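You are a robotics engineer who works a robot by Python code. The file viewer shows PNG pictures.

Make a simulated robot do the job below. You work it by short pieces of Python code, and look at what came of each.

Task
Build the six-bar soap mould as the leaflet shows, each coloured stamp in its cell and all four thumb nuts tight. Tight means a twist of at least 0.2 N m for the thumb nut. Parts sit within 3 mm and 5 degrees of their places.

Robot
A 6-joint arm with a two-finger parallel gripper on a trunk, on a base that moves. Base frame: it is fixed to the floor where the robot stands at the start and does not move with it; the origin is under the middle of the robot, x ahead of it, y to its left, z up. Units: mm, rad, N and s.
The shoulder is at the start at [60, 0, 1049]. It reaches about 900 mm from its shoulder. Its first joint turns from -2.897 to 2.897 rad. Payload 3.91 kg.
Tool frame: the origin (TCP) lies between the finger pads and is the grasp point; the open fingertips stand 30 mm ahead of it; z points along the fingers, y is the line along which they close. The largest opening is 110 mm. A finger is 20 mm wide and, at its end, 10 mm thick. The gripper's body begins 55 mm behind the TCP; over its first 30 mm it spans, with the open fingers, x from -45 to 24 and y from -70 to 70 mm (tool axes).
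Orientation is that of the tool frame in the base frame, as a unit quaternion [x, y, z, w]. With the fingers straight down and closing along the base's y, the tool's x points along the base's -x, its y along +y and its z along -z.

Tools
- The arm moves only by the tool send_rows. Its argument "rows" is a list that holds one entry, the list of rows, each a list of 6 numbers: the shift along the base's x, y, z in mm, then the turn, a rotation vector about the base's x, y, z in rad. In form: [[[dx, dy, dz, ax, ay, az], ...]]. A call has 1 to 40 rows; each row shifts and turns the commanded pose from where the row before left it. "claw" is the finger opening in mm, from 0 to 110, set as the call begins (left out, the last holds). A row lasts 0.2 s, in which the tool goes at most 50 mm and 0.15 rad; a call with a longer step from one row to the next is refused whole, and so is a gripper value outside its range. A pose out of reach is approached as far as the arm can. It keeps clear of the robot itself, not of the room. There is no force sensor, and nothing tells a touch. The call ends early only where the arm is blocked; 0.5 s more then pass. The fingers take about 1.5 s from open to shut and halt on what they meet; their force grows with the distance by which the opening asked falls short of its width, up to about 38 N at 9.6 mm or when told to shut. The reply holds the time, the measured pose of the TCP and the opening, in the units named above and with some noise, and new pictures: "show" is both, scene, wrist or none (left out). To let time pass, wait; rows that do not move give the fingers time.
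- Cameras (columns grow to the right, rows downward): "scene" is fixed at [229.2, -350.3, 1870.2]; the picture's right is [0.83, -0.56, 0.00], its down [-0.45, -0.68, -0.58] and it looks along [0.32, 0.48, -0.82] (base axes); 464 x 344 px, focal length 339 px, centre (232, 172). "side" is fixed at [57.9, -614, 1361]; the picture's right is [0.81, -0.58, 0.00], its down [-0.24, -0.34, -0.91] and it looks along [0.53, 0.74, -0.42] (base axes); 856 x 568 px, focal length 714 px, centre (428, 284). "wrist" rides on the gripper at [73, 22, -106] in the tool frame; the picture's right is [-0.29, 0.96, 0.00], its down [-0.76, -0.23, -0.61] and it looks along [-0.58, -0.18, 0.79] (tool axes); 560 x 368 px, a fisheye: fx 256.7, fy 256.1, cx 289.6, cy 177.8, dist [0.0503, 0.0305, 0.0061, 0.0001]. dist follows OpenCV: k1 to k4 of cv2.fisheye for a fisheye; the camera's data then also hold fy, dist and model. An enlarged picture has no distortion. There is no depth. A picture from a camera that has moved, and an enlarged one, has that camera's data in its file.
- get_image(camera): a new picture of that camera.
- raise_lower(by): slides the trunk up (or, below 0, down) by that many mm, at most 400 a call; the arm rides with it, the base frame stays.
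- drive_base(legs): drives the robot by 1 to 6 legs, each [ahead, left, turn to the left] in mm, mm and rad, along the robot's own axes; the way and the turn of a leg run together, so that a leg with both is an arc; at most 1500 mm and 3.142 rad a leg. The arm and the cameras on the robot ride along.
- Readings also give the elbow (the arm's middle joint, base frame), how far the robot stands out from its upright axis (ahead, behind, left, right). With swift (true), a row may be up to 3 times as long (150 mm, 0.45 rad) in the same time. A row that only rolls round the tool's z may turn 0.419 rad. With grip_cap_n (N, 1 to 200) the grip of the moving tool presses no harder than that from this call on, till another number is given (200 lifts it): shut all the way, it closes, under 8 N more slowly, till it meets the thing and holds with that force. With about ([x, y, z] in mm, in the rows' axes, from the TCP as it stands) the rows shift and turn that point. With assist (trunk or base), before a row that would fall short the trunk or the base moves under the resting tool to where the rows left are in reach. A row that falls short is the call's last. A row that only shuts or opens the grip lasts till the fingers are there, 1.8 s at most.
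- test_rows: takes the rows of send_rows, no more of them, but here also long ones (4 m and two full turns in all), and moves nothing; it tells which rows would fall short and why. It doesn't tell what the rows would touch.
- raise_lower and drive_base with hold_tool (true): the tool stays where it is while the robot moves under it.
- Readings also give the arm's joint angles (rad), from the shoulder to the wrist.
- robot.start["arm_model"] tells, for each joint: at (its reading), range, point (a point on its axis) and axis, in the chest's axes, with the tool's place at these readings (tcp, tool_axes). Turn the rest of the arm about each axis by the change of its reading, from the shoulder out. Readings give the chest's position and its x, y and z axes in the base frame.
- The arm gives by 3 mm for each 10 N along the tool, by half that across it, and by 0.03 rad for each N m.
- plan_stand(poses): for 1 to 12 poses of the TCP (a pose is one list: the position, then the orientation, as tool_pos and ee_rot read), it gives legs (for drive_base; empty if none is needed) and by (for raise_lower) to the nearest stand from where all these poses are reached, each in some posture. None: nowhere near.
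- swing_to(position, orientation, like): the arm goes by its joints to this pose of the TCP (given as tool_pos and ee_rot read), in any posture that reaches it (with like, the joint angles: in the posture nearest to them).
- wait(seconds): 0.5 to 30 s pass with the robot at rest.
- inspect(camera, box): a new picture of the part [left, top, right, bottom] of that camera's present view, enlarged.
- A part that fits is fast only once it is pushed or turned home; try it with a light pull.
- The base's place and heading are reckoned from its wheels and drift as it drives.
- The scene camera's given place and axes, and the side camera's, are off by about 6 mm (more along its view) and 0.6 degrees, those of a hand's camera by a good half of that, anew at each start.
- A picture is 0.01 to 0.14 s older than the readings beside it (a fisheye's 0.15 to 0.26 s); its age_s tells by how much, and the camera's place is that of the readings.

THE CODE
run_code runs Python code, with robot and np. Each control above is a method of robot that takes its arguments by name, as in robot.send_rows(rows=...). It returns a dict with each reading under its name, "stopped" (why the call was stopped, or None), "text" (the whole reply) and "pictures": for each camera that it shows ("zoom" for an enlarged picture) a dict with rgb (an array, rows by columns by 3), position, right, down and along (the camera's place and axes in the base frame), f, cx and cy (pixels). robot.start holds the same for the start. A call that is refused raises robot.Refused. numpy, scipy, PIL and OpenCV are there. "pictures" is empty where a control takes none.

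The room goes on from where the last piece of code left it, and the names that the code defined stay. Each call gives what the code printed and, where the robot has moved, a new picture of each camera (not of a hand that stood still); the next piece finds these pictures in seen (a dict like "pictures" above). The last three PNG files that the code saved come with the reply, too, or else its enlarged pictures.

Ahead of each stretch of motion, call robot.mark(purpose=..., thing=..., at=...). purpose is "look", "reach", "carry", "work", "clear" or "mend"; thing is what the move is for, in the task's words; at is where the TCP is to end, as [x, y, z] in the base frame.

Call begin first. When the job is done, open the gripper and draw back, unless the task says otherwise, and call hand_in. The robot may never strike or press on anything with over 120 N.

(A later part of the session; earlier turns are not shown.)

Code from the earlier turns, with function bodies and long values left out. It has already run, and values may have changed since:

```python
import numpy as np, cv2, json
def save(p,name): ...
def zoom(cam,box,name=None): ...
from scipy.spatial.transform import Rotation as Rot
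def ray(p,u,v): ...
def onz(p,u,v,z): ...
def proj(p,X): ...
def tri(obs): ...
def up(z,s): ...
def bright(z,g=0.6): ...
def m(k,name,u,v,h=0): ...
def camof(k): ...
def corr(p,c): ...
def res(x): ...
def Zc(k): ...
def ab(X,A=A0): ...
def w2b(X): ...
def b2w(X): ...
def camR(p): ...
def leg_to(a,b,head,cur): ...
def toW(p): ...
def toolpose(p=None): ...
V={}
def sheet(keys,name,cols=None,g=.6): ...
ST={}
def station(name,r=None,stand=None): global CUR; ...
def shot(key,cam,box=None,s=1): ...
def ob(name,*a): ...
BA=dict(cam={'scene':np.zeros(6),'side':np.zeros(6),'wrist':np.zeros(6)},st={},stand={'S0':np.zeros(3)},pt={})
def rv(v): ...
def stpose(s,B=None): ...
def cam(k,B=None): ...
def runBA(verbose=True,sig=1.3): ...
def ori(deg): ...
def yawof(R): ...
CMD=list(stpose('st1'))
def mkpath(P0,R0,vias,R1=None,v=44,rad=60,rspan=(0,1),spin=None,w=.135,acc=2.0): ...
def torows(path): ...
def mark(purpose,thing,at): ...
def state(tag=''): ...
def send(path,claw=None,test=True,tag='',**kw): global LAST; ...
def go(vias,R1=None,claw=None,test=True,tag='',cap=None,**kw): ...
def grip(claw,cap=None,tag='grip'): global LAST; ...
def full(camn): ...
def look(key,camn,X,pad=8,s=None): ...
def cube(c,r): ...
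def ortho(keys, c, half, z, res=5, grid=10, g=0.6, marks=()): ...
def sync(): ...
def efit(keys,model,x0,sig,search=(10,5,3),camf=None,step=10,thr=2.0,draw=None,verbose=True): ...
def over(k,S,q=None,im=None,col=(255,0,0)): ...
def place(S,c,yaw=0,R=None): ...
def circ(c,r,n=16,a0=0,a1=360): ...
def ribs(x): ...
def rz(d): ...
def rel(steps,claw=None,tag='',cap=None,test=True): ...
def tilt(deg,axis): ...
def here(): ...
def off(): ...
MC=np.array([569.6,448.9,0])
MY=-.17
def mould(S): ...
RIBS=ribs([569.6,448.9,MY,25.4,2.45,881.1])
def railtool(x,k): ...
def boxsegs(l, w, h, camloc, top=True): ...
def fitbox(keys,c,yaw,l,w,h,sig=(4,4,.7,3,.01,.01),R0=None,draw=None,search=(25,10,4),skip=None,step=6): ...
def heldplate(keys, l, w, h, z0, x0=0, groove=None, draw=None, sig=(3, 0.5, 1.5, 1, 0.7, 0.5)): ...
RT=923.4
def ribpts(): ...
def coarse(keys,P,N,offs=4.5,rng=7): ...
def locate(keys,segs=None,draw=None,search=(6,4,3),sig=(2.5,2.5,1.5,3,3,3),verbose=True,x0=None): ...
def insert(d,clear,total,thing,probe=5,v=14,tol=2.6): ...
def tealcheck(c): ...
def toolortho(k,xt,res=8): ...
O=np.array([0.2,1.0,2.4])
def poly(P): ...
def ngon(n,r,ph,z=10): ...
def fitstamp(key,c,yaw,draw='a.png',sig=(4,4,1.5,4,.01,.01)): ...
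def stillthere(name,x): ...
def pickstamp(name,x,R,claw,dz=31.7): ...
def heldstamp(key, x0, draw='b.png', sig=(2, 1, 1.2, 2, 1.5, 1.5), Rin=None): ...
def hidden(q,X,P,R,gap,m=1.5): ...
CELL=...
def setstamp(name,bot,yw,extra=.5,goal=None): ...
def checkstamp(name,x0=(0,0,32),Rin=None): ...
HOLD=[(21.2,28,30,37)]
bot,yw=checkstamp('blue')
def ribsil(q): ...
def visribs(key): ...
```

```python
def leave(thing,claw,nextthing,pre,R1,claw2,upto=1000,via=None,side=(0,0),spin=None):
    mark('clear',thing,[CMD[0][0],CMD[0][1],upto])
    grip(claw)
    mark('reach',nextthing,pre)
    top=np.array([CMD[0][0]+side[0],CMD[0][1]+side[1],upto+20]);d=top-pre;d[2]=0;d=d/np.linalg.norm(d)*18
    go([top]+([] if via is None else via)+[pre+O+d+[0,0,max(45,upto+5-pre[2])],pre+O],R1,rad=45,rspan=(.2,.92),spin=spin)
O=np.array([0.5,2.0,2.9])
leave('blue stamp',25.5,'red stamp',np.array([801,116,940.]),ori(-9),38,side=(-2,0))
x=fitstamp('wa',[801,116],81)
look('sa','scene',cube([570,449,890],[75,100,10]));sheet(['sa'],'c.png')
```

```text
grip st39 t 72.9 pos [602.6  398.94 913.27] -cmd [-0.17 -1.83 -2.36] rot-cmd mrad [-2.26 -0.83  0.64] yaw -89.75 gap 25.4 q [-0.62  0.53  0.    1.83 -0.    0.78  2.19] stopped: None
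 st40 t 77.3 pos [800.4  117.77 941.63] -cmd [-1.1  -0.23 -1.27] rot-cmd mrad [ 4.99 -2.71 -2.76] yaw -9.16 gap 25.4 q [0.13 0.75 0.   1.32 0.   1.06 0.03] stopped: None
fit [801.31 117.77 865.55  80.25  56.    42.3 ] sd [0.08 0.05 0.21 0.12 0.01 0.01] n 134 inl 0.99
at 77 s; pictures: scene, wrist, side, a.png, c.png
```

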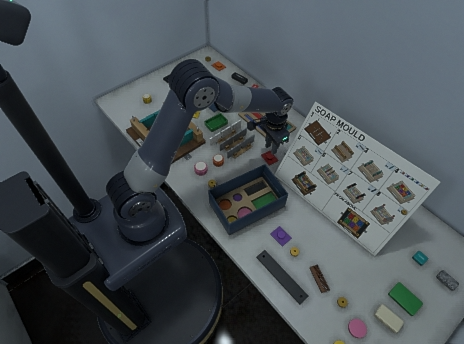

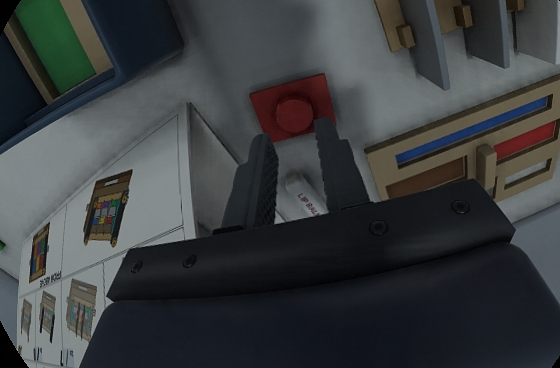

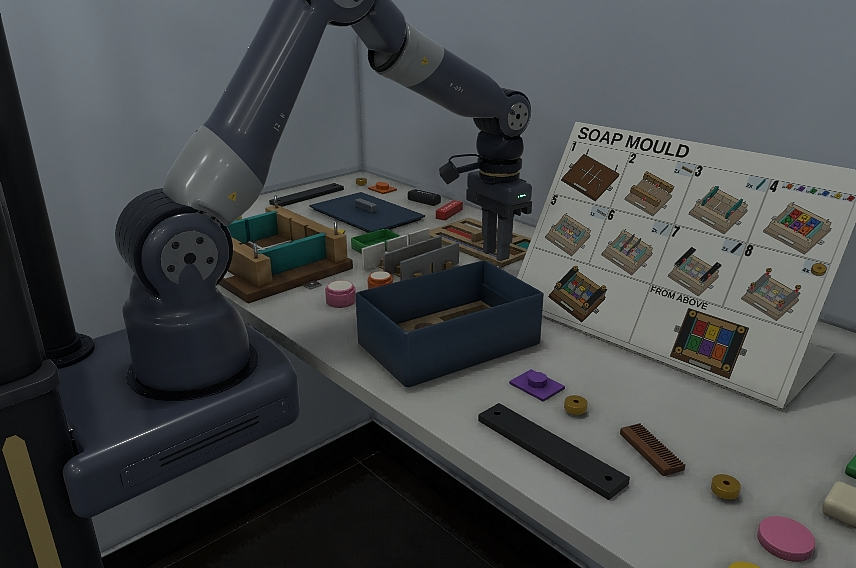

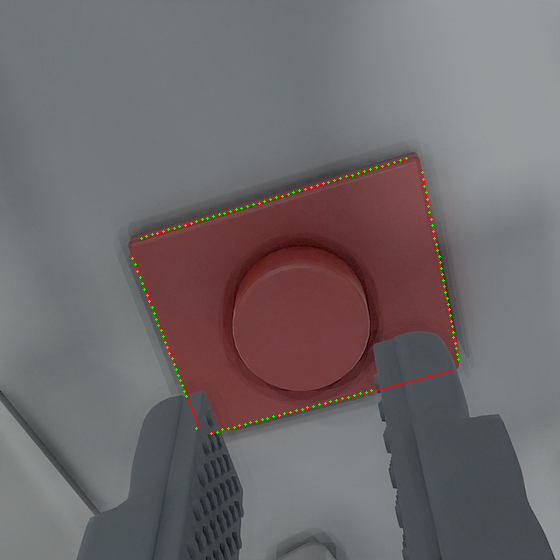

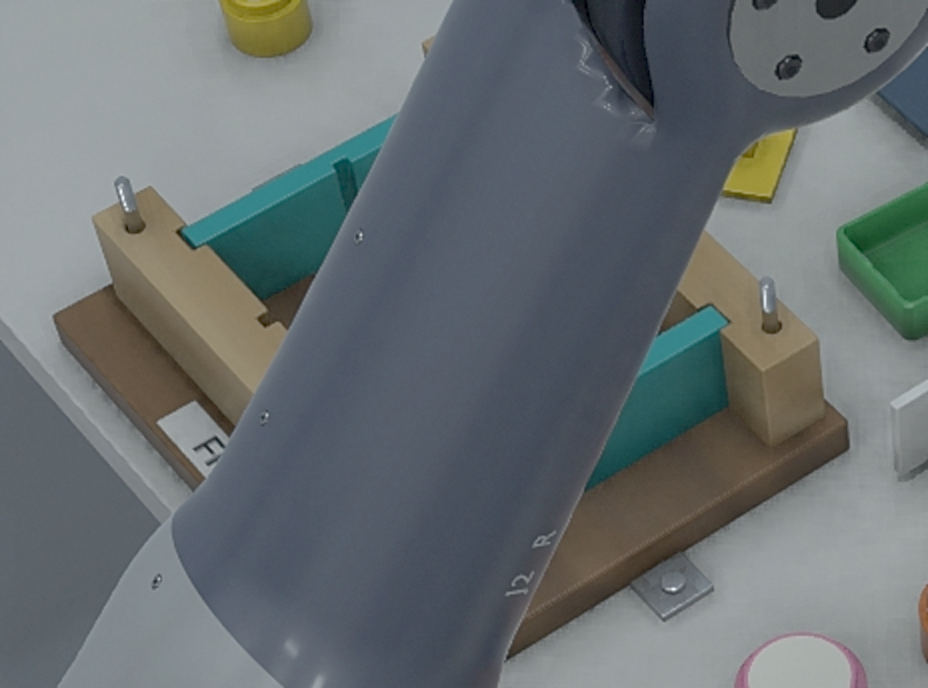

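```python
def tocell(name,R,away,lift=110,zt=35.7,via=None,spin=None):
    hov=CELL[name]+[1.5*away[0],1.5*away[1],7]-R.apply([0,0,zt]);mark('carry',name+' stamp',hov);aw=np.array([4*away[0],4*away[1],0])
    go([CMD[0]+[0,0,lift]]+([] if via is None else via)+[hov+O+aw+[0,0,92],hov+O+aw+[0,0,14],hov+O],R,rad=45,rspan=(.15,.65),v=40,spin=spin)
if pickstamp('red',x,ori(x[3]-90),38):
    tocell('red',tilt(-2,[0,1,0])*ori(90+MY),(-1,-1))
    bot,yw=checkstamp('red')
```

```text
st41 t 78.6 pos [801.07 116.68 895.92] -cmd [-1.34 -1.33 -2.59] rot-cmd mrad [ 1.5  -0.66  1.57] yaw -9.66 gap 38.1 q [0.13 0.83 0.   1.34 0.   0.97 0.04] stopped: None
there True [array([60., 18., 18.]), array([66., 23., 24.])]
grip st42 t 79.4 pos [800.15 117.74 896.25] -cmd [-2.25 -0.27 -2.27] rot-cmd mrad [1.98 2.03 1.35] yaw -9.67 gap 24.1 q [0.13 0.83 0.   1.34 0.   0.97 0.04] stopped: None
 st43 t 84.9 pos [597.56 497.79 923.25] -cmd [-1.65 -2.12 -1.53] rot-cmd mrad [ 1.38  3.   -1.44] yaw 89.75 gap 24.1 q [-0.81  0.62  0.    1.62 -0.03  0.87 -0.73] stopped: None
fit [ 0.79 -1.95  0.11  0.41  9.87 -0.97] sd [0.09 0.13 0.14 2.98 2.25 0.65] n 345 inl 0.97
located st43 [598.34 495.83 923.36] yaw 89.69 axis [22.04  1.73] cmd-true [0.86 4.07 1.42]
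fit [ 0.74 -0.14 30.85 -0.22  0.26 -2.41] sd [0.13 0.06 0.3  0.31 0.94 0.39] n 98 inl 0.95
stamp bottom centre [599.27 495.32 888.53] yaw -0.55 normal [-1.53 -2.5  57.22]
to goal [ 2.18  4.09 -9.33]
at 85 s; pictures: scene, wrist, side, b.png
```

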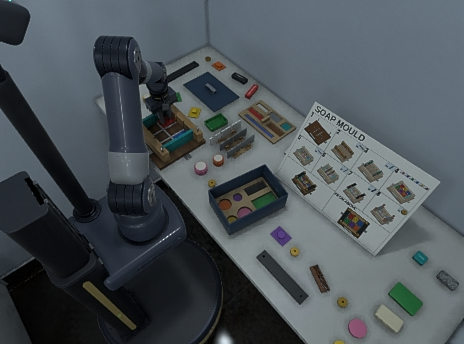

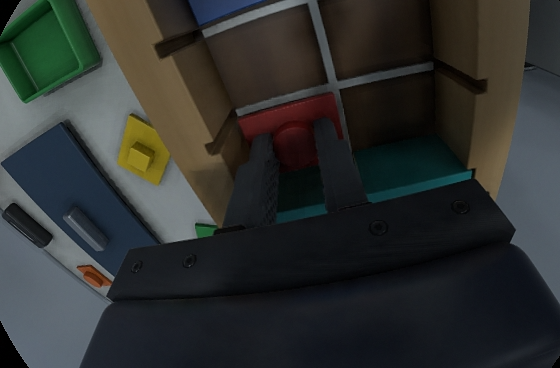

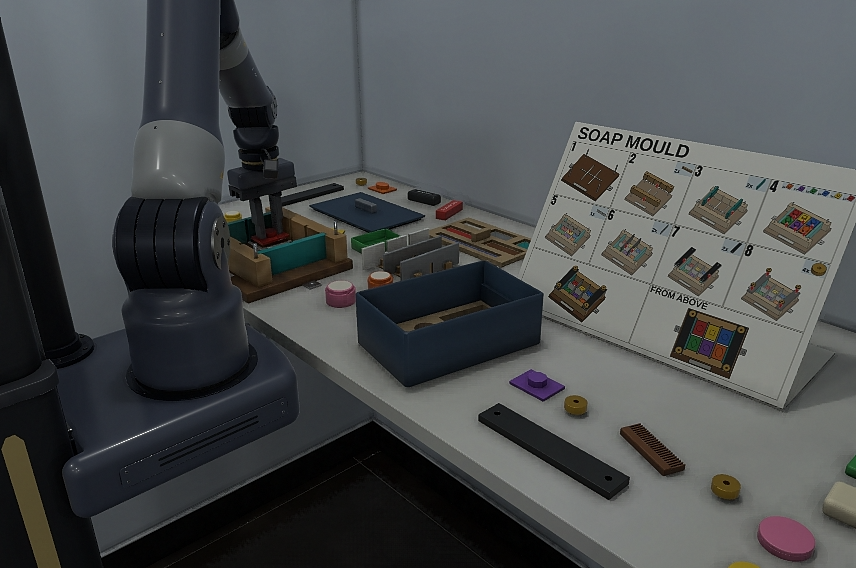

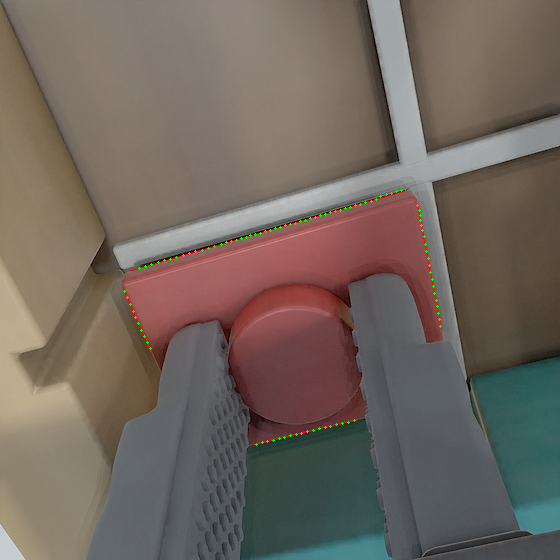

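```python
setstamp('red',bot,yw,extra=-.5,goal=CELL['red']+[-.5,-.2,0])
def quickcheck(name,mk=True):
    shot('wa','wrist',[205,50,375,200]);shot('wb','wrist',[150,0,320,130]);shot('wc','wrist',[260,0,430,130])
    locate(['wa','wb','wc'],segs=visribs('wa'))
    sheet([ortho(['wa','wb','wc'],CELL[name],[42,36],881.5,res=6,g=.5,marks=place([[s*28,t*21.15,0] for s in(1,-1) for t in(1,-1)],CELL[name],MY))],'a.png')
quickcheck('red')
```

```text
st44 t 85.9 pos [600.46 502.05 914.29] -cmd [-0.43 -1.75 -1.66] rot-cmd mrad [0.09 5.03 0.57] yaw 90.24 gap 24.1 q [-0.82  0.65  0.    1.61 -0.03  0.86 -0.74] stopped: None
fit [-0.01 -1.75  3.   -0.46  1.28  0.4 ] sd [0.07 0.12 0.13 2.95 2.13 0.63] n 406 inl 0.84
located st44 [600.44 500.3  917.29] yaw 90.26 axis [28.59 -0.11] cmd-true [ 0.44  3.5  -1.34]
at 86 s; pictures: scene, wrist, side, a.png
```

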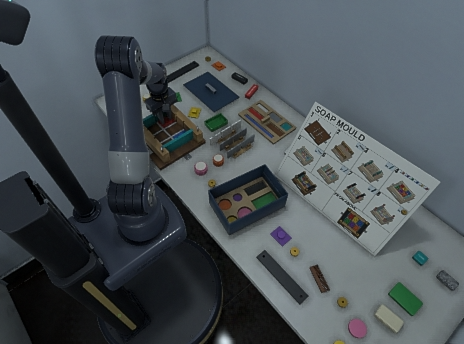

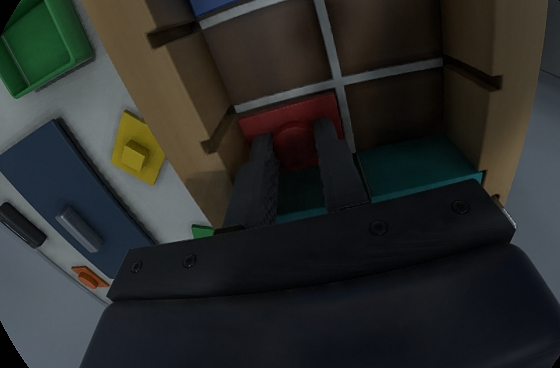

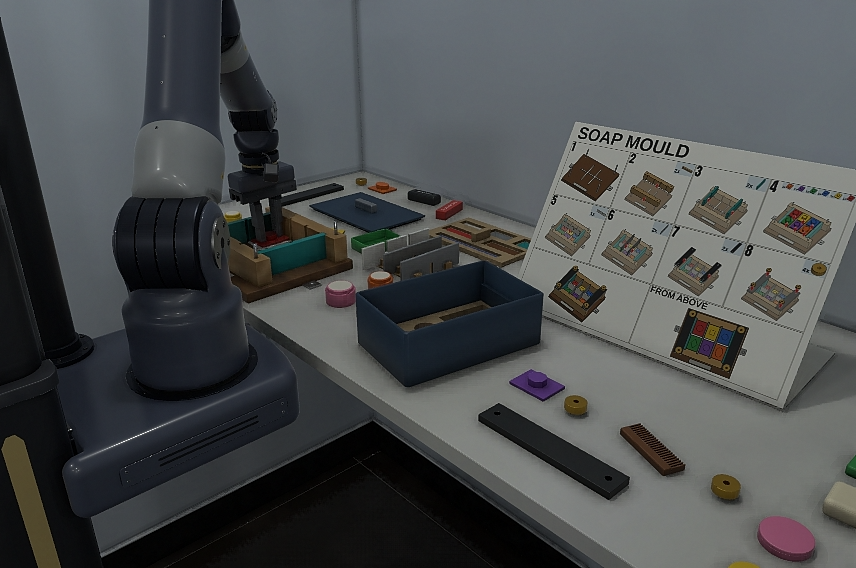

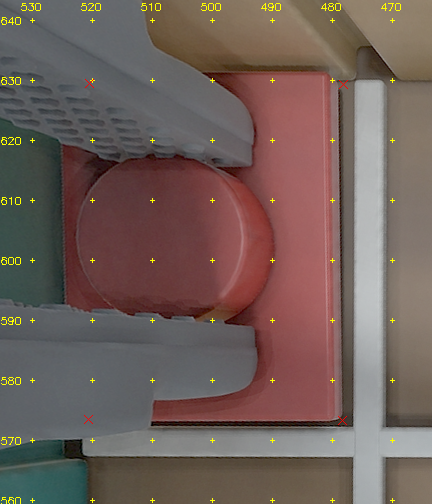

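```python
O=np.array([0.6,2.8,2.3])
leave('red stamp',27.6,'purple stamp',np.array([607.5,-135.5,940.]),ori(0),38,side=(-3,-1),via=[[640,150,1025]],upto=1005)
x=fitstamp('wa',[607.5,-135.5],90)
```

```text
grip st45 t 86.7 pos [600.66 501.13 913.64] -cmd [-0.23 -2.67 -2.31] rot-cmd mrad [-0.33  6.44 -0.51] yaw 90.18 gap 27.8 q [-0.82  0.65  0.    1.61 -0.03  0.86 -0.74] stopped: None
 st46 t 91.2 pos [ 607.36 -134.68  939.13] -cmd [-0.74 -1.98 -3.17] rot-cmd mrad [ 4.11 -1.68  2.83] yaw 0.16 gap 27.8 q [ 0.8   0.62  0.    1.57  0.    0.96 -0.8 ] stopped: None
fit [ 607.99 -134.46  864.8    90.04   56.     42.3 ] sd [0.07 0.04 0.22 0.11 0.01 0.01] n 135 inl 0.81
at 91 s; pictures: scene, wrist, side, a.png
```

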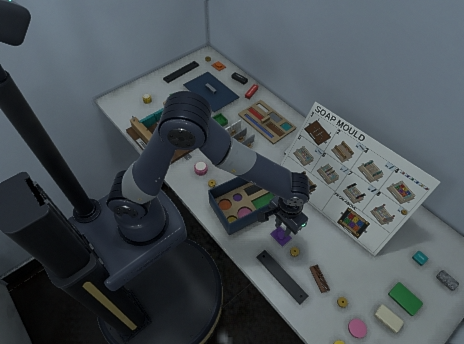

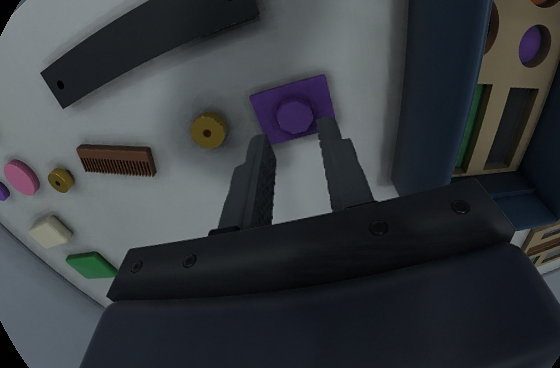

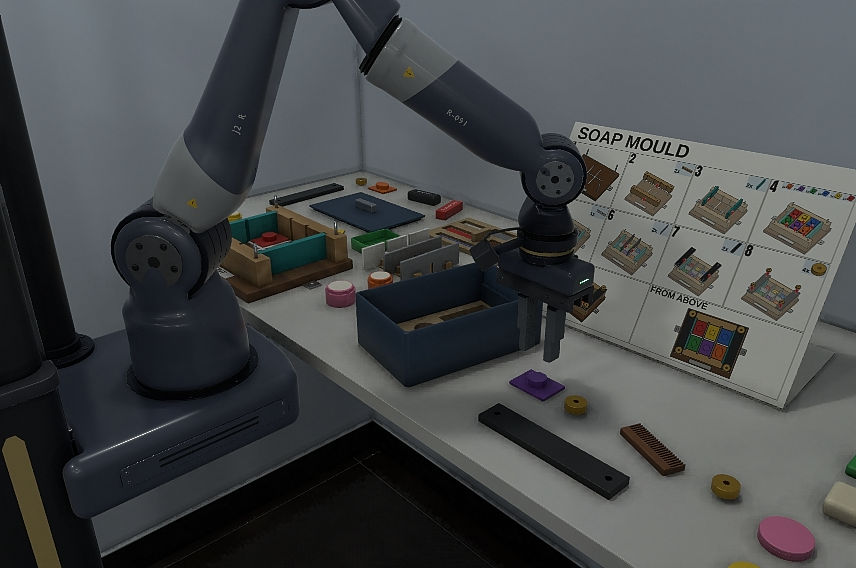

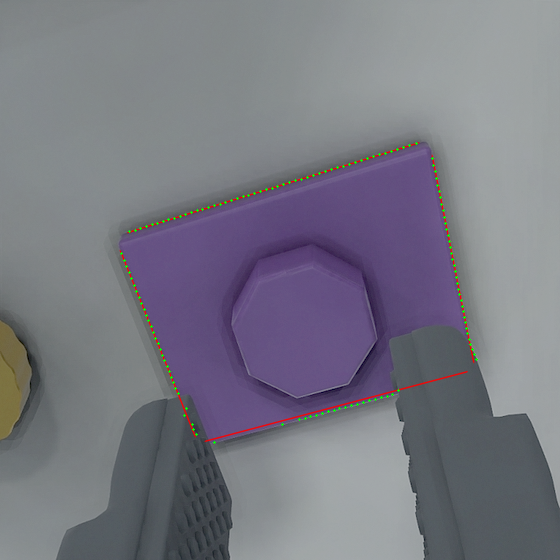

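```python
x[0]+=.4;x[2]=865.1
_heldstamp=heldstamp
def heldstamp(key,x0,draw='b.png',sig=(2,1,1.2,2,.25,.25),Rin=None): return _heldstamp(key,x0,draw,sig,Rin)
def checkstamp(name,x0=(0,0,31.5),Rin=None):
    shot('wa','wrist',[205,50,375,200]);shot('wb','wrist',[150,0,320,130]);shot('wc','wrist',[260,0,430,130]);K=['wa','wb','wc']
    s=V['wa']['st'];c0=coarse(K,*ribpts());BA['st'][s]=c0
    locate(K,segs=visribs('wa'),x0=c0,sig=(2.5,2.5,.15,3,3,3));bot,yw,Rr=heldstamp('wa',x0,Rin=Rin);print('to goal',CELL[name]-bot);return bot,yw
if pickstamp('purple',x,ori(x[3]-90),36):
    tocell('purple',tilt(1,[0,1,0])*ori(90+MY),(1,0),lift=125,via=[[610,180,1030]])
    bot,yw=checkstamp('purple')
```

```text
st47 t 93.3 pos [ 606.82 -133.63  898.55] -cmd [-2.32 -1.14 -1.42] rot-cmd mrad [ 3.88 -1.11  1.56] yaw 0.13 gap 36.2 q [ 0.79  0.7   0.    1.59  0.    0.85 -0.8 ] stopped: None
there True [array([46., 31., 73.]), array([42., 27., 68.])]
grip st48 t 94.1 pos [ 607.26 -133.91  898.12] -cmd [-1.88 -1.43 -1.84] rot-cmd mrad [ 4.06 -0.87  1.59] yaw 0.14 gap 22.9 q [ 0.79  0.7   0.    1.59  0.    0.85 -0.8 ] stopped: None
 st49 t 100.0 pos [539.96 449.89 922.82] -cmd [-0.26 -1.9  -1.38] rot-cmd mrad [-3.15  5.09  0.8 ] yaw 89.88 gap 22.9 q [-0.82  0.49  0.    1.85  0.02  0.81 -0.76] stopped: None
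fit [ 0.65  0.04  0.03 -1.08 -0.18  1.32] sd [0.13 0.11 0.14 2.75 2.63 1.1 ] n 266 inl 0.67
located st49 [540.61 449.93 922.84] yaw 89.95 axis [-22.36  -4.27] cmd-true [-0.38  1.87  1.35]
fit [ 2.39 -0.03 29.9  -0.09 -0.01 -0.3 ] sd [0.1  0.06 0.24 0.16 0.24 0.22] n 97 inl 0.98
stamp bottom centre [539.88 447.41 888.96] yaw -0.15 normal [ 1.29 -0.05 57.29]
to goal [-2.38  1.58 -9.76]
at 100 s; pictures: scene, wrist, side, b.png
```

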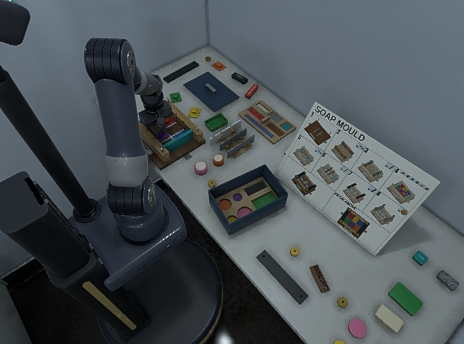

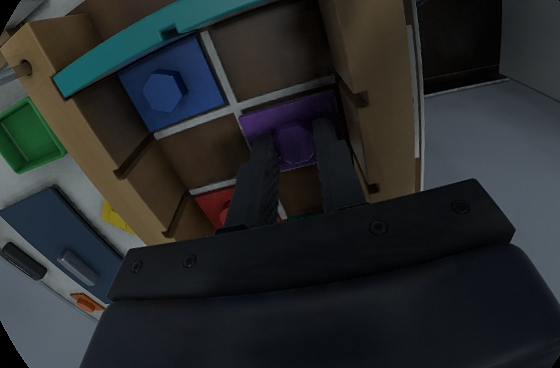

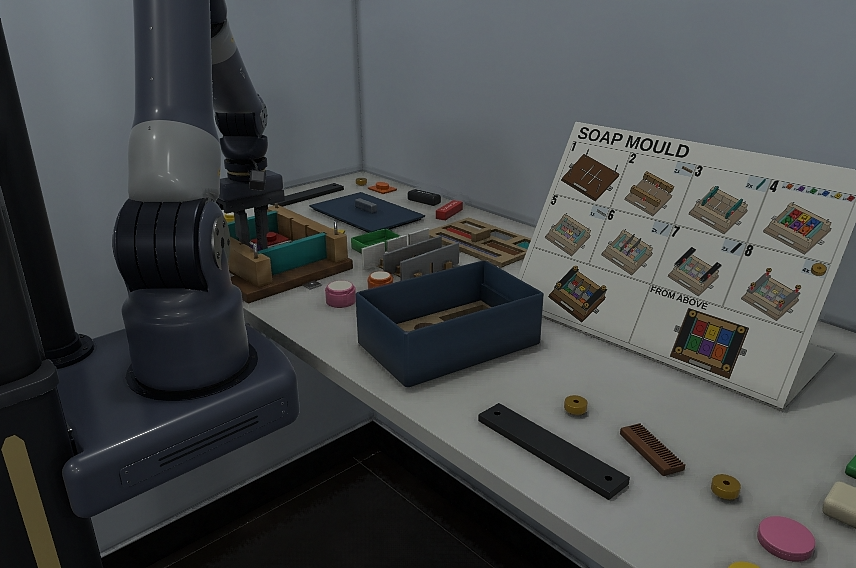

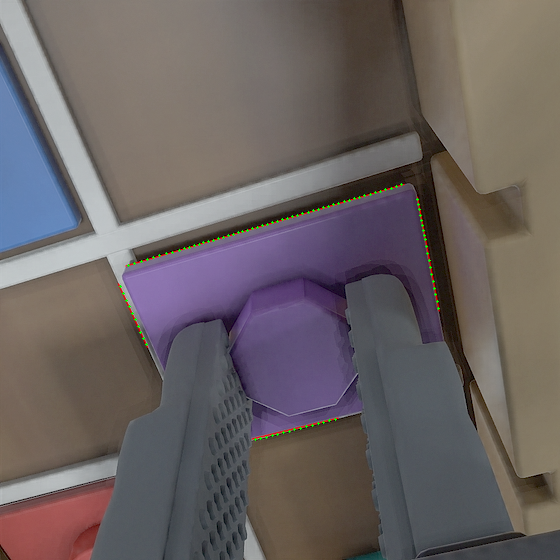

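```python
def colourpic(key,pts3,out='wm'):
    q=cam(key);im=cv2.GaussianBlur(V[key]['rgb'].astype(np.float32),(0,0),1.)+6;ch=im/im.sum(2,keepdims=True)
    u=proj(q,pts3).round().astype(int);ref=np.median([ch[v,w] for w,v in u],0)
    d=ref-1/3;s=((ch-1/3)@d)/(d@d);perp=np.linalg.norm(ch-1/3-s[...,None]*d,axis=2)/np.linalg.norm(d)
    g=np.clip((s-perp*1.0-.15)/.5,0,1)
    z=dict(V[key]);z['rgb']=np.repeat((g**(1/.6)*255).astype(np.uint8)[...,None],3,2);V[out]=z;return out
def heldstamp(key,x0,draw='b.png',sig=(2,1,.3,2,.25,.25),Rin=None):
    P,R=stpose(V[key]['st']);Ri=Rin or Rot.from_matrix([[0,1,0],[1,0,0],[0,0,-1]])
    c=P+R.apply(x0);pts=place([[s*l,t*w,0] for s in(1,-1) for t in(1,-1) for l,w in((23,17),(10,18))],c,R=R*Ri)
    pts=pts[np.argsort(-(pts-P)@R.apply([1,0,0]))[:3]]
    return _heldstamp(colourpic(key,pts),x0,draw,sig,Rin)
bot,yw,Rr=heldstamp('wa',[0,0,32.5]);print(CELL['purple']-bot)
locate(['wa','wb','wc'],segs=visribs('wa'),x0=BA['st'][CUR],sig=(2.5,2.5,.15,3,3,3),draw='a.png')
```

```text
fit [ 0.69 -0.45 32.67 -1.63 -0.08 -0.19] sd [0.1  0.07 0.21 0.2  0.25 0.22] n 91 inl 0.82
stamp bottom centre [540.23 449.09 886.18] yaw -1.69 normal [ 1.36  0.05 57.28]
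[-2.73 -0.1  -6.98]
fit [ 0.62  0.06  0.06 -2.06 -0.11  1.46] sd [0.13 0.11 0.14 2.75 2.63 1.1 ] n 266 inl 0.67
located st49 [540.58 449.95 922.87] yaw 89.96 axis [-22.43  -5.25] cmd-true [-0.35  1.85  1.32]
at 100 s; pictures: b.png, a.png
```

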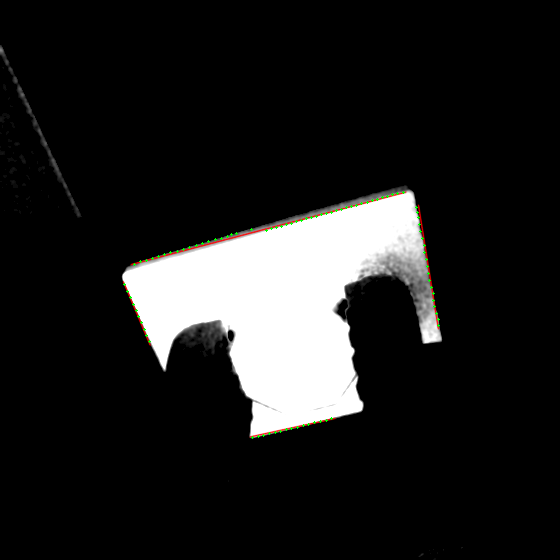

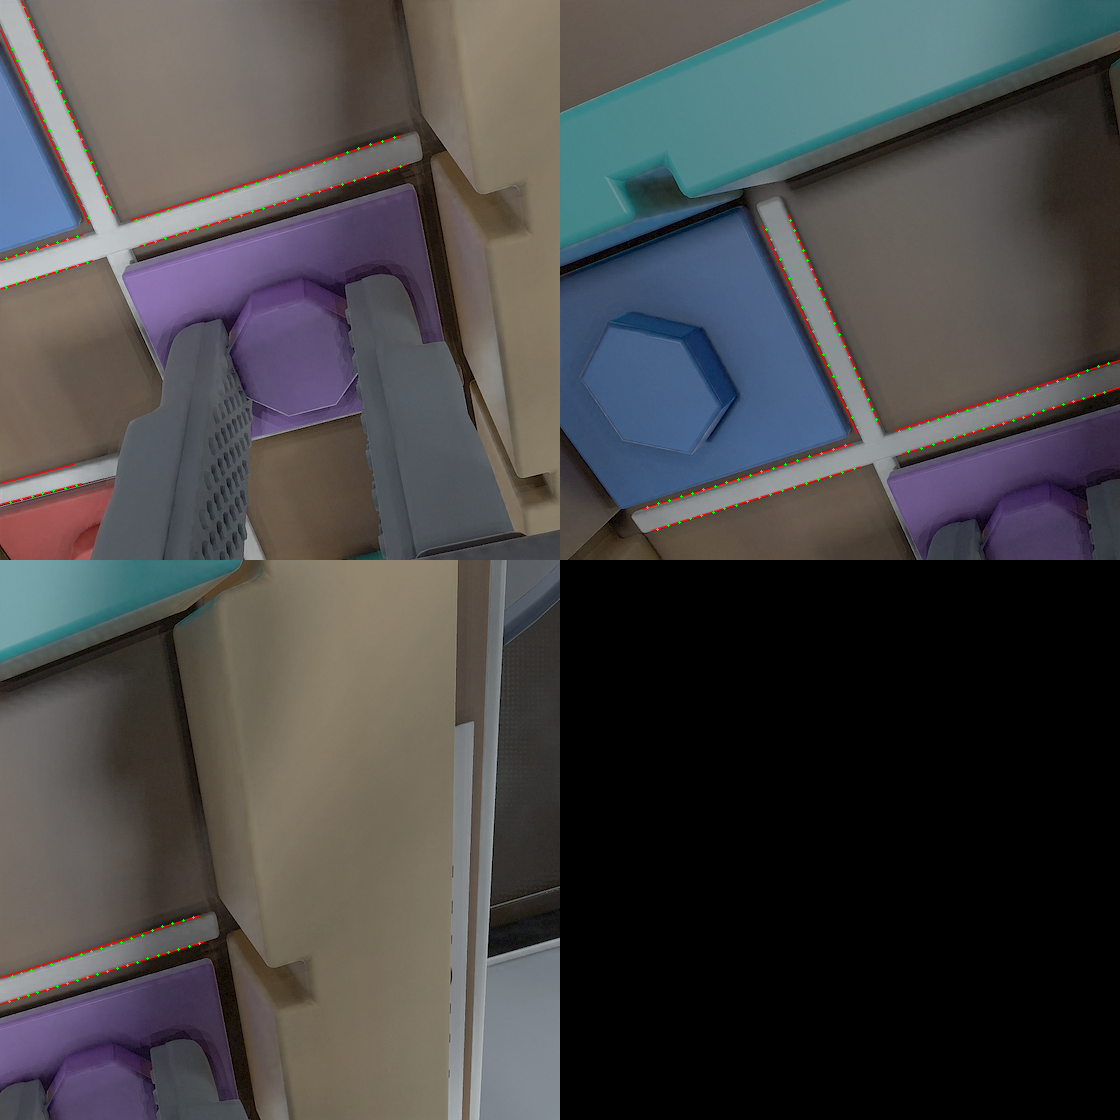

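```python
setstamp('purple',np.array([540.1,448.6,886.6]),-.15,extra=.3,goal=CELL['purple']+[.2,0,0])
def quickcheck(name):
    shot('wa','wrist',[205,50,375,200]);shot('wb','wrist',[150,0,320,130]);shot('wc','wrist',[260,0,430,130]);K=['wa','wb','wc']
    s=V['wa']['st'];c0=coarse(K,*ribpts());BA['st'][s]=c0
    locate(K,segs=visribs('wa'),x0=c0,sig=(2.5,2.5,.15,3,3,3))
    sheet([ortho(K,CELL[name],[42,36],881.5,res=6,g=.5,marks=place([[s*28,t*21.15,0] for s in(1,-1) for t in(1,-1)],CELL[name],MY))],'a.png')
quickcheck('purple')
```

```text
st50 t 101.0 pos [538.04 450.86 916.5 ] -cmd [ 0.22 -1.33  0.  ] rot-cmd mrad [-1.97  1.08 -0.18] yaw 89.80 gap 22.9 q [-0.83  0.5   0.    1.86  0.02  0.79 -0.75] stopped: None
fit [ 0.38 -1.74  0.03  0.14 -2.8   5.17] sd [0.13 0.1  0.14 2.65 2.58 1.16] n 205 inl 0.77
located st50 [538.41 449.11 916.52] yaw 90.10 axis [-15.72  -1.91] cmd-true [-0.59  3.08 -0.03]
at 101 s; pictures: scene, wrist, side, a.png
```

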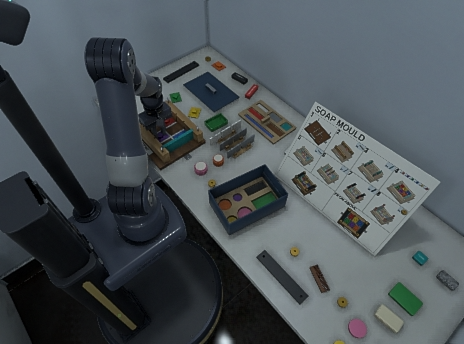

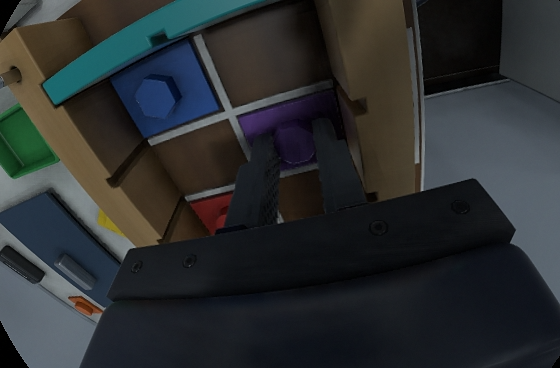

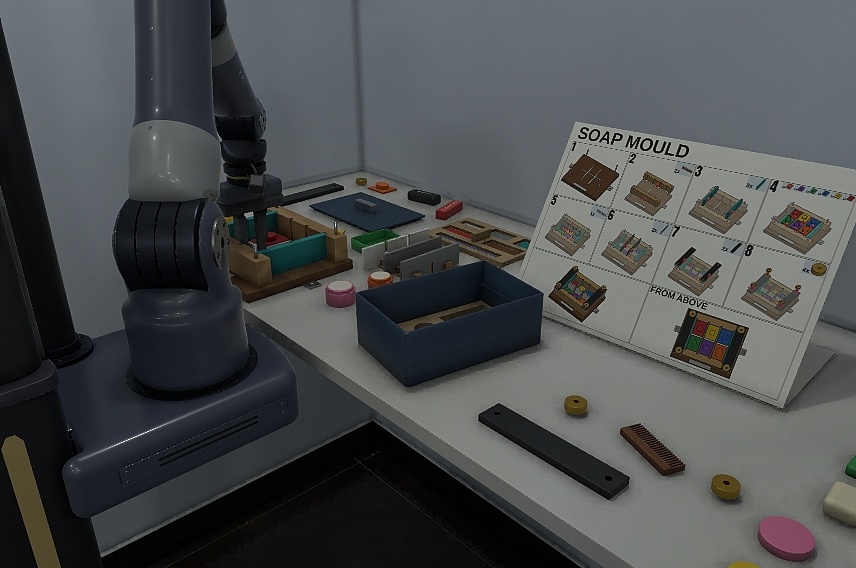

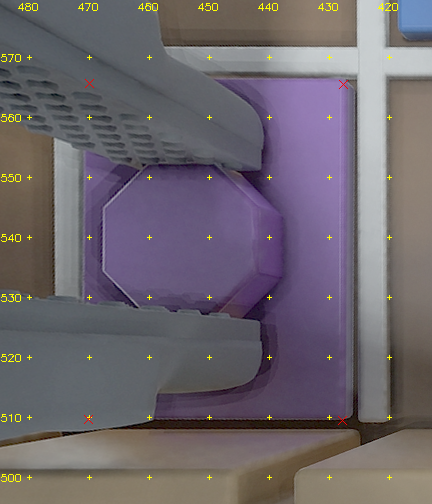

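```python
O=np.array([0.4,2.5,2.0])
leave('purple stamp',26.6,'yellow stamp',np.array([726.5,487,945.]),ori(128.7),38,side=(3,0),upto=995)
x=fitstamp('wa',[726.5,487],38.7)
```

```text
grip st51 t 101.7 pos [536.6  449.94 914.06] -cmd [-1.22 -2.25 -2.43] rot-cmd mrad [2.67 6.05 0.11] yaw 89.82 gap 26.9 q [-0.83  0.51  0.    1.86  0.03  0.78 -0.76] stopped: None
 st52 t 104.3 pos [726.52 485.74 946.55] -cmd [-0.38 -3.76 -0.45] rot-cmd mrad [-2.46  5.3  -1.19] yaw 128.63 gap 26.9 q [-0.61  0.79  0.    1.23  0.    1.12 -1.63] stopped: None
fit [726.33 487.98 864.97  38.12  56.    42.3 ] sd [0.05 0.07 0.2  0.11 0.01 0.01] n 137 inl 1.00
at 104 s; pictures: scene, wrist, side, a.png
```

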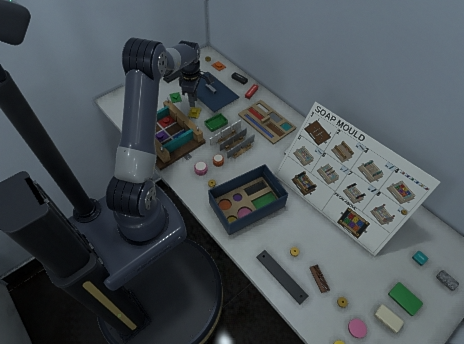

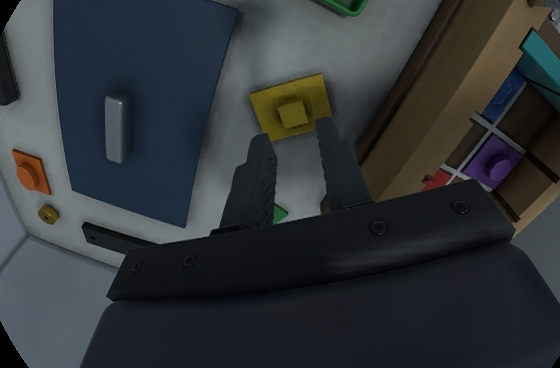

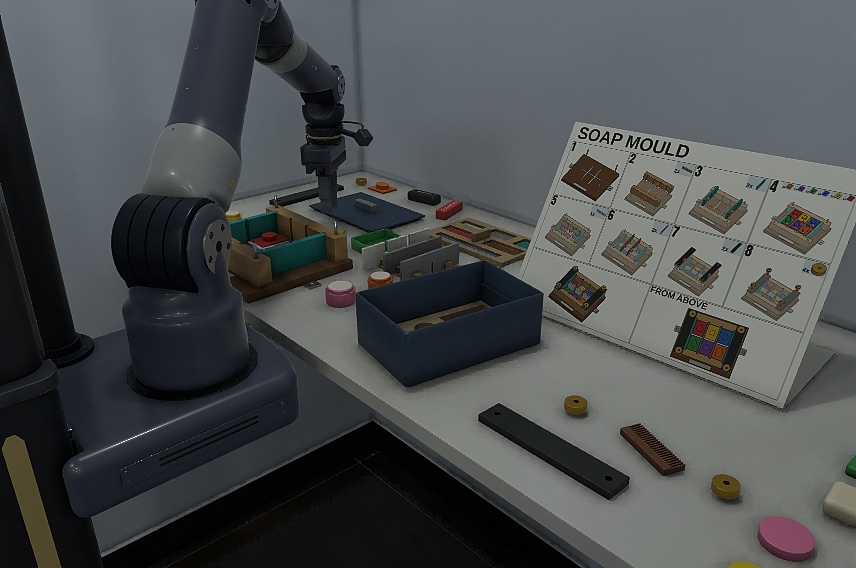

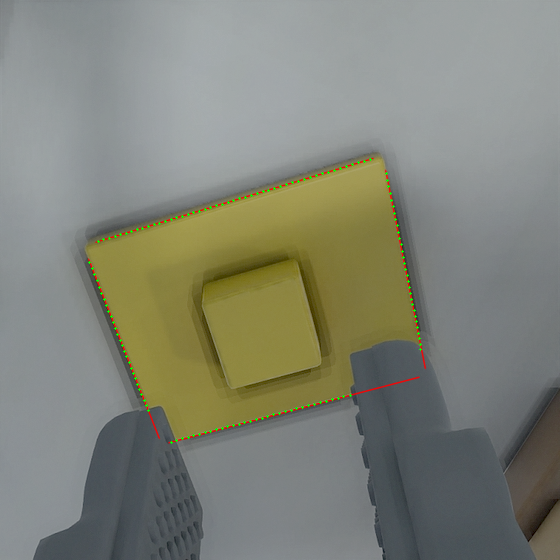

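```python
RIN=Rot.from_matrix([[0,1,0],[1,0,0],[0,0,-1]])
def inhand(Rin=RIN,z0=31.7,x0=None):
    shot('wg','wrist',[205,50,375,200]);bot,yw,Rr=_heldstamp('wg',[0,0,z0] if x0 is None else x0,'c.png',(2,1,1,2,.25,.25),Rin)
    P,R=here();global INH;INH=(R.inv().apply(bot-P),R.inv()*Rr);print('in hand',INH[0])
def stampnow():
    P,R=here();bot=P+R.apply(INH[0]);Rr=R*INH[1];d=Rr.apply([1,0,0]);return bot,(np.degrees(np.arctan2(d[1],d[0]))+90)%180-90
def checkstamp(name):
    shot('wa','wrist',[205,50,375,200]);shot('wb','wrist',[150,0,320,130]);shot('wc','wrist',[260,0,430,130]);K=['wa','wb','wc']
    s=V['wa']['st'];c0=coarse(K,*ribpts());BA['st'][s]=c0
    locate(K,segs=visribs('wa'),x0=c0,sig=(2.5,2.5,.15,3,3,3));bot,yw=stampnow();print('stamp',bot,yw,'to goal',CELL[name]-bot)
    P,R=here();Rr=R*INH[1];S=place(poly([[28,21.15,4],[-28,21.15,4],[-28,-21.15,4],[28,-21.15,4]]),bot,R=Rr)
    sheet([over('wa',S,im=over('wa',visribs('wa'),col=(0,255,0)))],'b.png');return bot,yw
if pickstamp('yellow',x,ori(x[3]+90),30):
    inhand()
    tocell('yellow',ori(90+MY),(-1,0),lift=110)
    bot,yw=checkstamp('yellow')
```

```text
st53 t 105.6 pos [726.82 489.47 895.11] -cmd [ 0.11 -2.27 -2.01] rot-cmd mrad [-6.08  6.38 -0.07] yaw 128.11 gap 29.8 q [-0.62  0.88  0.    1.25  0.    1.02 -1.62] stopped: None
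there True [array([84., 73., 19.]), array([64., 55., 13.])]
grip st54 t 106.4 pos [726.75 489.67 895.26] -cmd [ 0.04 -2.07 -1.87] rot-cmd mrad [-4.88  4.83 -0.08] yaw 128.11 gap 17.2 q [-0.62  0.88  0.    1.25  0.    1.02 -1.62] stopped: None
fit [ 0.77  0.06 30.95 -0.04  0.03  0.19] sd [0.11 0.05 0.23 0.2  0.24 0.23] n 97 inl 0.87
stamp bottom centre [727.01 488.85 860.3 ] yaw 38.08 normal [ 0.14  0.41 57.3 ]
in hand [ 0.78  0.06 34.95]
 st55 t 109.0 pos [598.88 448.08 922.18] -cmd [-1.32 -3.23 -1.72] rot-cmd mrad [-1.76  4.67  1.64] yaw 89.92 gap 17.2 q [-0.72  0.57  0.    1.72  0.    0.85 -0.85] stopped: None
fit [-0.65  1.26  0.05 -0.17 -0.45  1.84] sd [0.09 0.09 0.14 2.59 2.53 1.  ] n 308 inl 0.90
located st55 [598.24 449.34 922.23] yaw 90.03 axis [-4.22 -1.94] cmd-true [1.96 1.97 1.67]
stamp [598.03 448.48 887.28] -0.008720481116370138 to goal [ 3.27  0.32 -8.08]
at 109 s; pictures: scene, wrist, side, c.png, b.png
```

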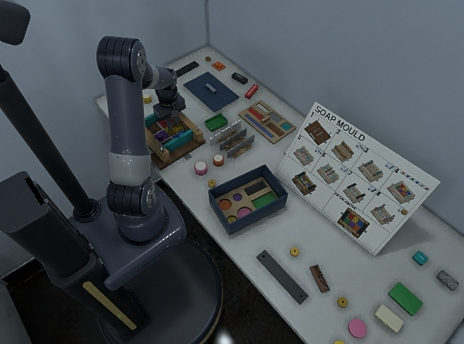

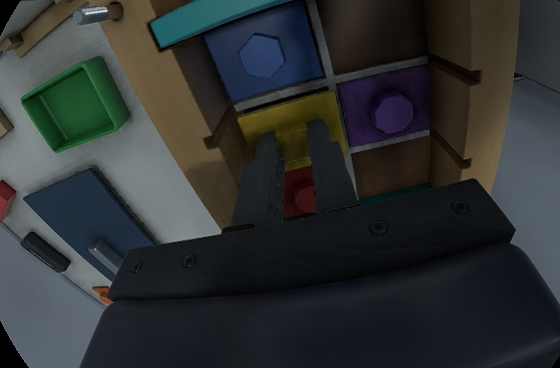

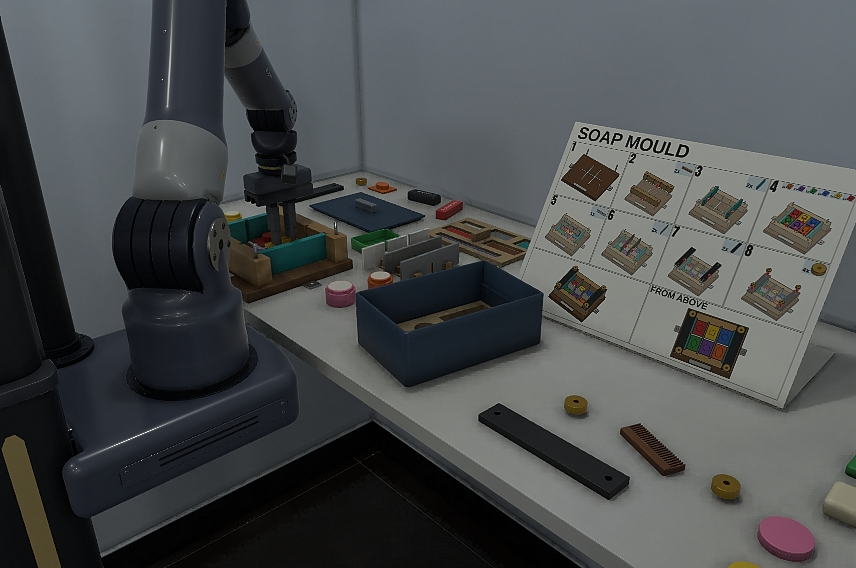

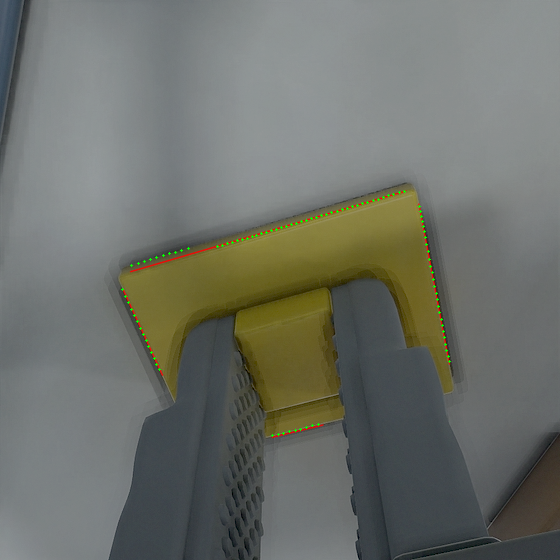

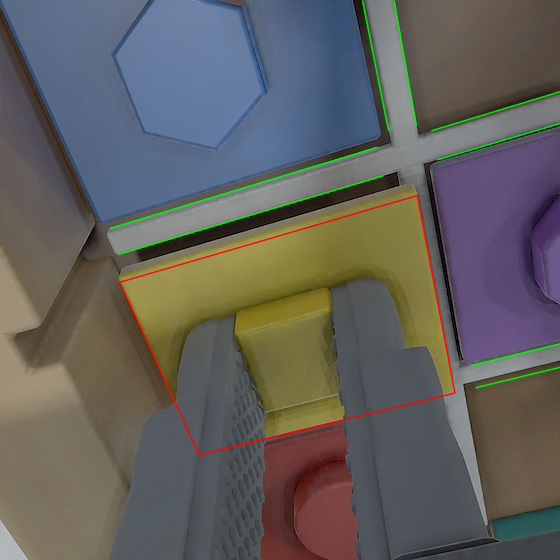

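```python
setstamp('yellow',bot+[0,-.5,0],yw,extra=0,goal=CELL['yellow']+[-.2,0,0])
quickcheck('yellow')
```

```text
st56 t 110.0 pos [602.34 449.52 916.71] -cmd [-0.93 -2.61  0.88] rot-cmd mrad [-4.76  2.19  4.49] yaw 89.93 gap 17.2 q [-0.72  0.59  0.    1.71 -0.    0.84 -0.85] stopped: None
fit [ 0.19 -1.09 -0.05 -0.92 -2.51  0.97] sd [0.08 0.09 0.14 2.64 2.23 0.78] n 275 inl 0.78
located st56 [602.53 448.42 916.65] yaw 89.98 axis [ 0.34 -5.69] cmd-true [ 0.74  3.7  -0.83]
at 110 s; pictures: scene, wrist, side, a.png
```

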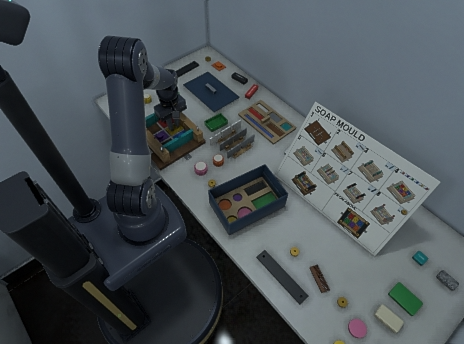

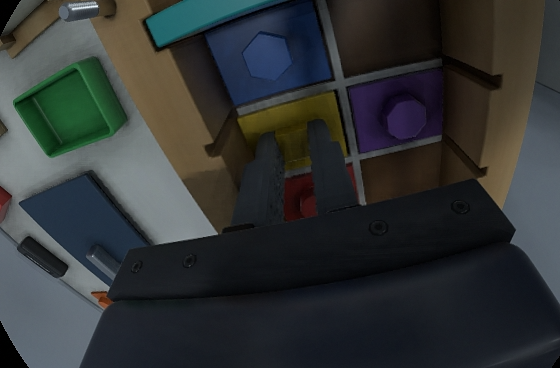

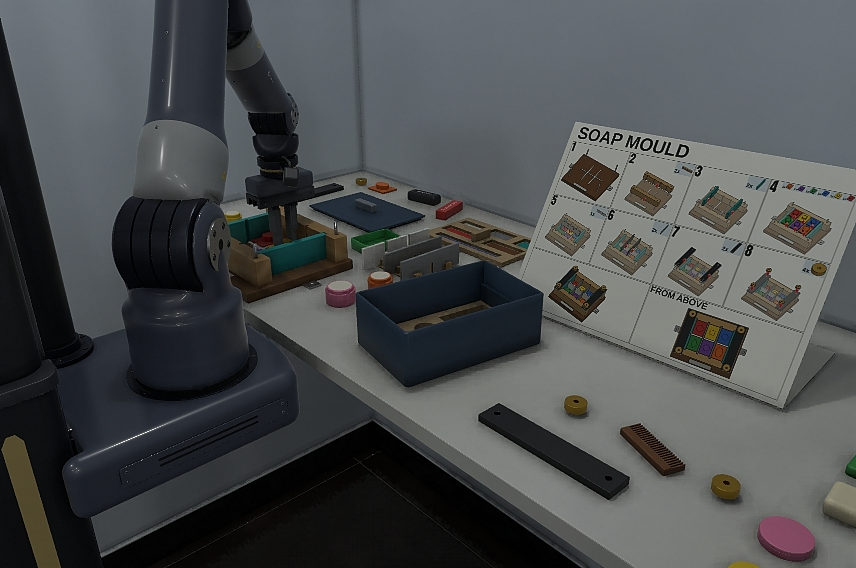

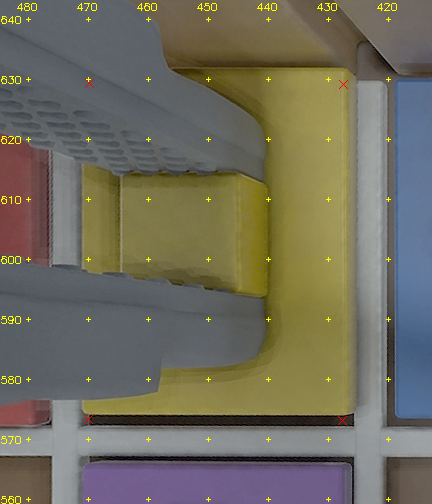

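```python
mark('mend','yellow stamp',here()[0]+[-.8,1.8,-2.3])
rel([[0,0,2.5],[-.8,1.9,.5],[0,0,-2],[0,0,-1.5]])
quickcheck('yellow')
```

```text
st57 t 111.1 pos [601.7  451.53 913.09] -cmd [-0.78 -2.5  -2.23] rot-cmd mrad [-2.72  3.26  4.13] yaw 89.91 gap 17.2 q [-0.72  0.59  0.    1.71  0.    0.84 -0.85] stopped: None
fit [-0.06  0.06  0.05  0.61 -0.91  0.91] sd [0.07 0.07 0.14 2.61 2.13 0.73] n 344 inl 0.87
located st57 [601.63 451.6  913.14] yaw 89.96 axis [-2.34 -2.12] cmd-true [0.84 2.43 2.18]
at 111 s; pictures: scene, wrist, side, a.png
```

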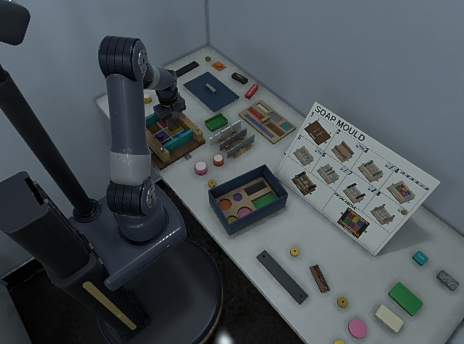

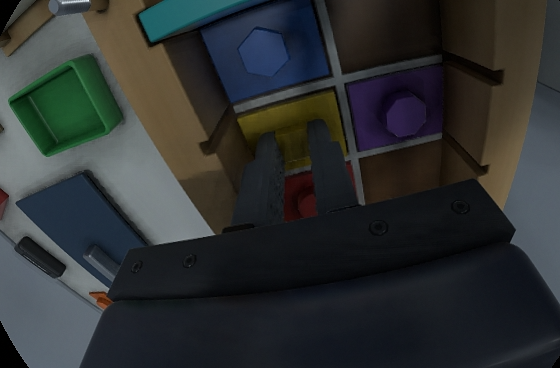

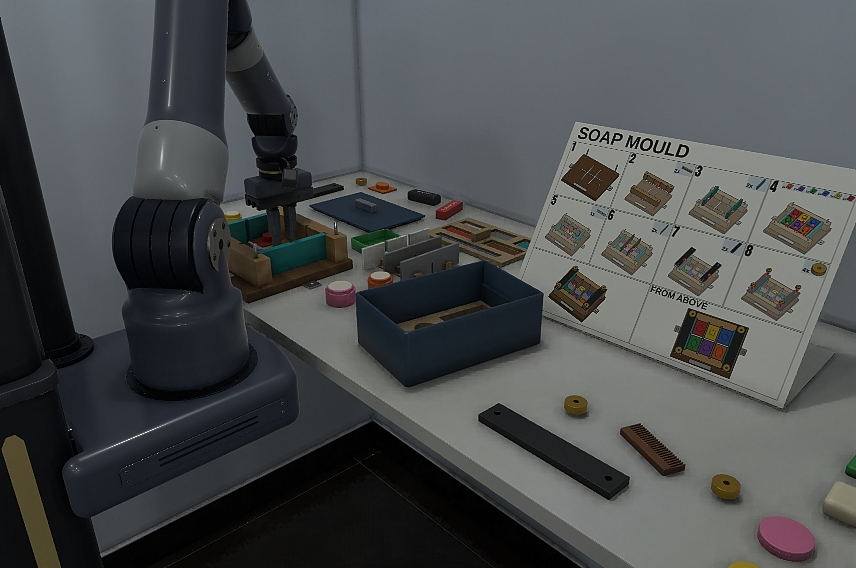

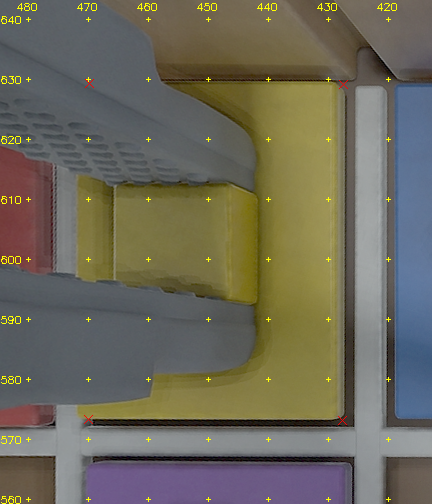

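```python
leave('yellow stamp',23,'green stamp',np.array([718.5,610,945.]),ori(32.6),34,side=(-2,0),upto=998)
x=fitstamp('wa',[718.5,610],67.8)
sheet([ortho(['wa'],x[:2],[30,30],x[2]+10,res=8,grid=5)],'b.png')
```

```text
grip st58 t 111.7 pos [601.43 451.46 912.88] -cmd [-1.04 -2.57 -2.44] rot-cmd mrad [-3.28  2.9  -4.17] yaw 89.43 gap 23.2 q [-0.72  0.59  0.    1.71  0.    0.84 -0.84] stopped: None
 st59 t 114.6 pos [719.04 609.96 944.19] -cmd [ 0.14 -2.54 -2.81] rot-cmd mrad [ 5.48  1.97 -2.27] yaw 32.47 gap 23.1 q [-0.79  0.98  0.    0.88  0.01  1.28  0.22] stopped: None
fit [719.2  611.26 863.7   67.47  56.    42.3 ] sd [0.08 0.04 0.24 0.1  0.01 0.01] n 145 inl 0.88
at 115 s; pictures: scene, wrist, side, a.png, b.png
```

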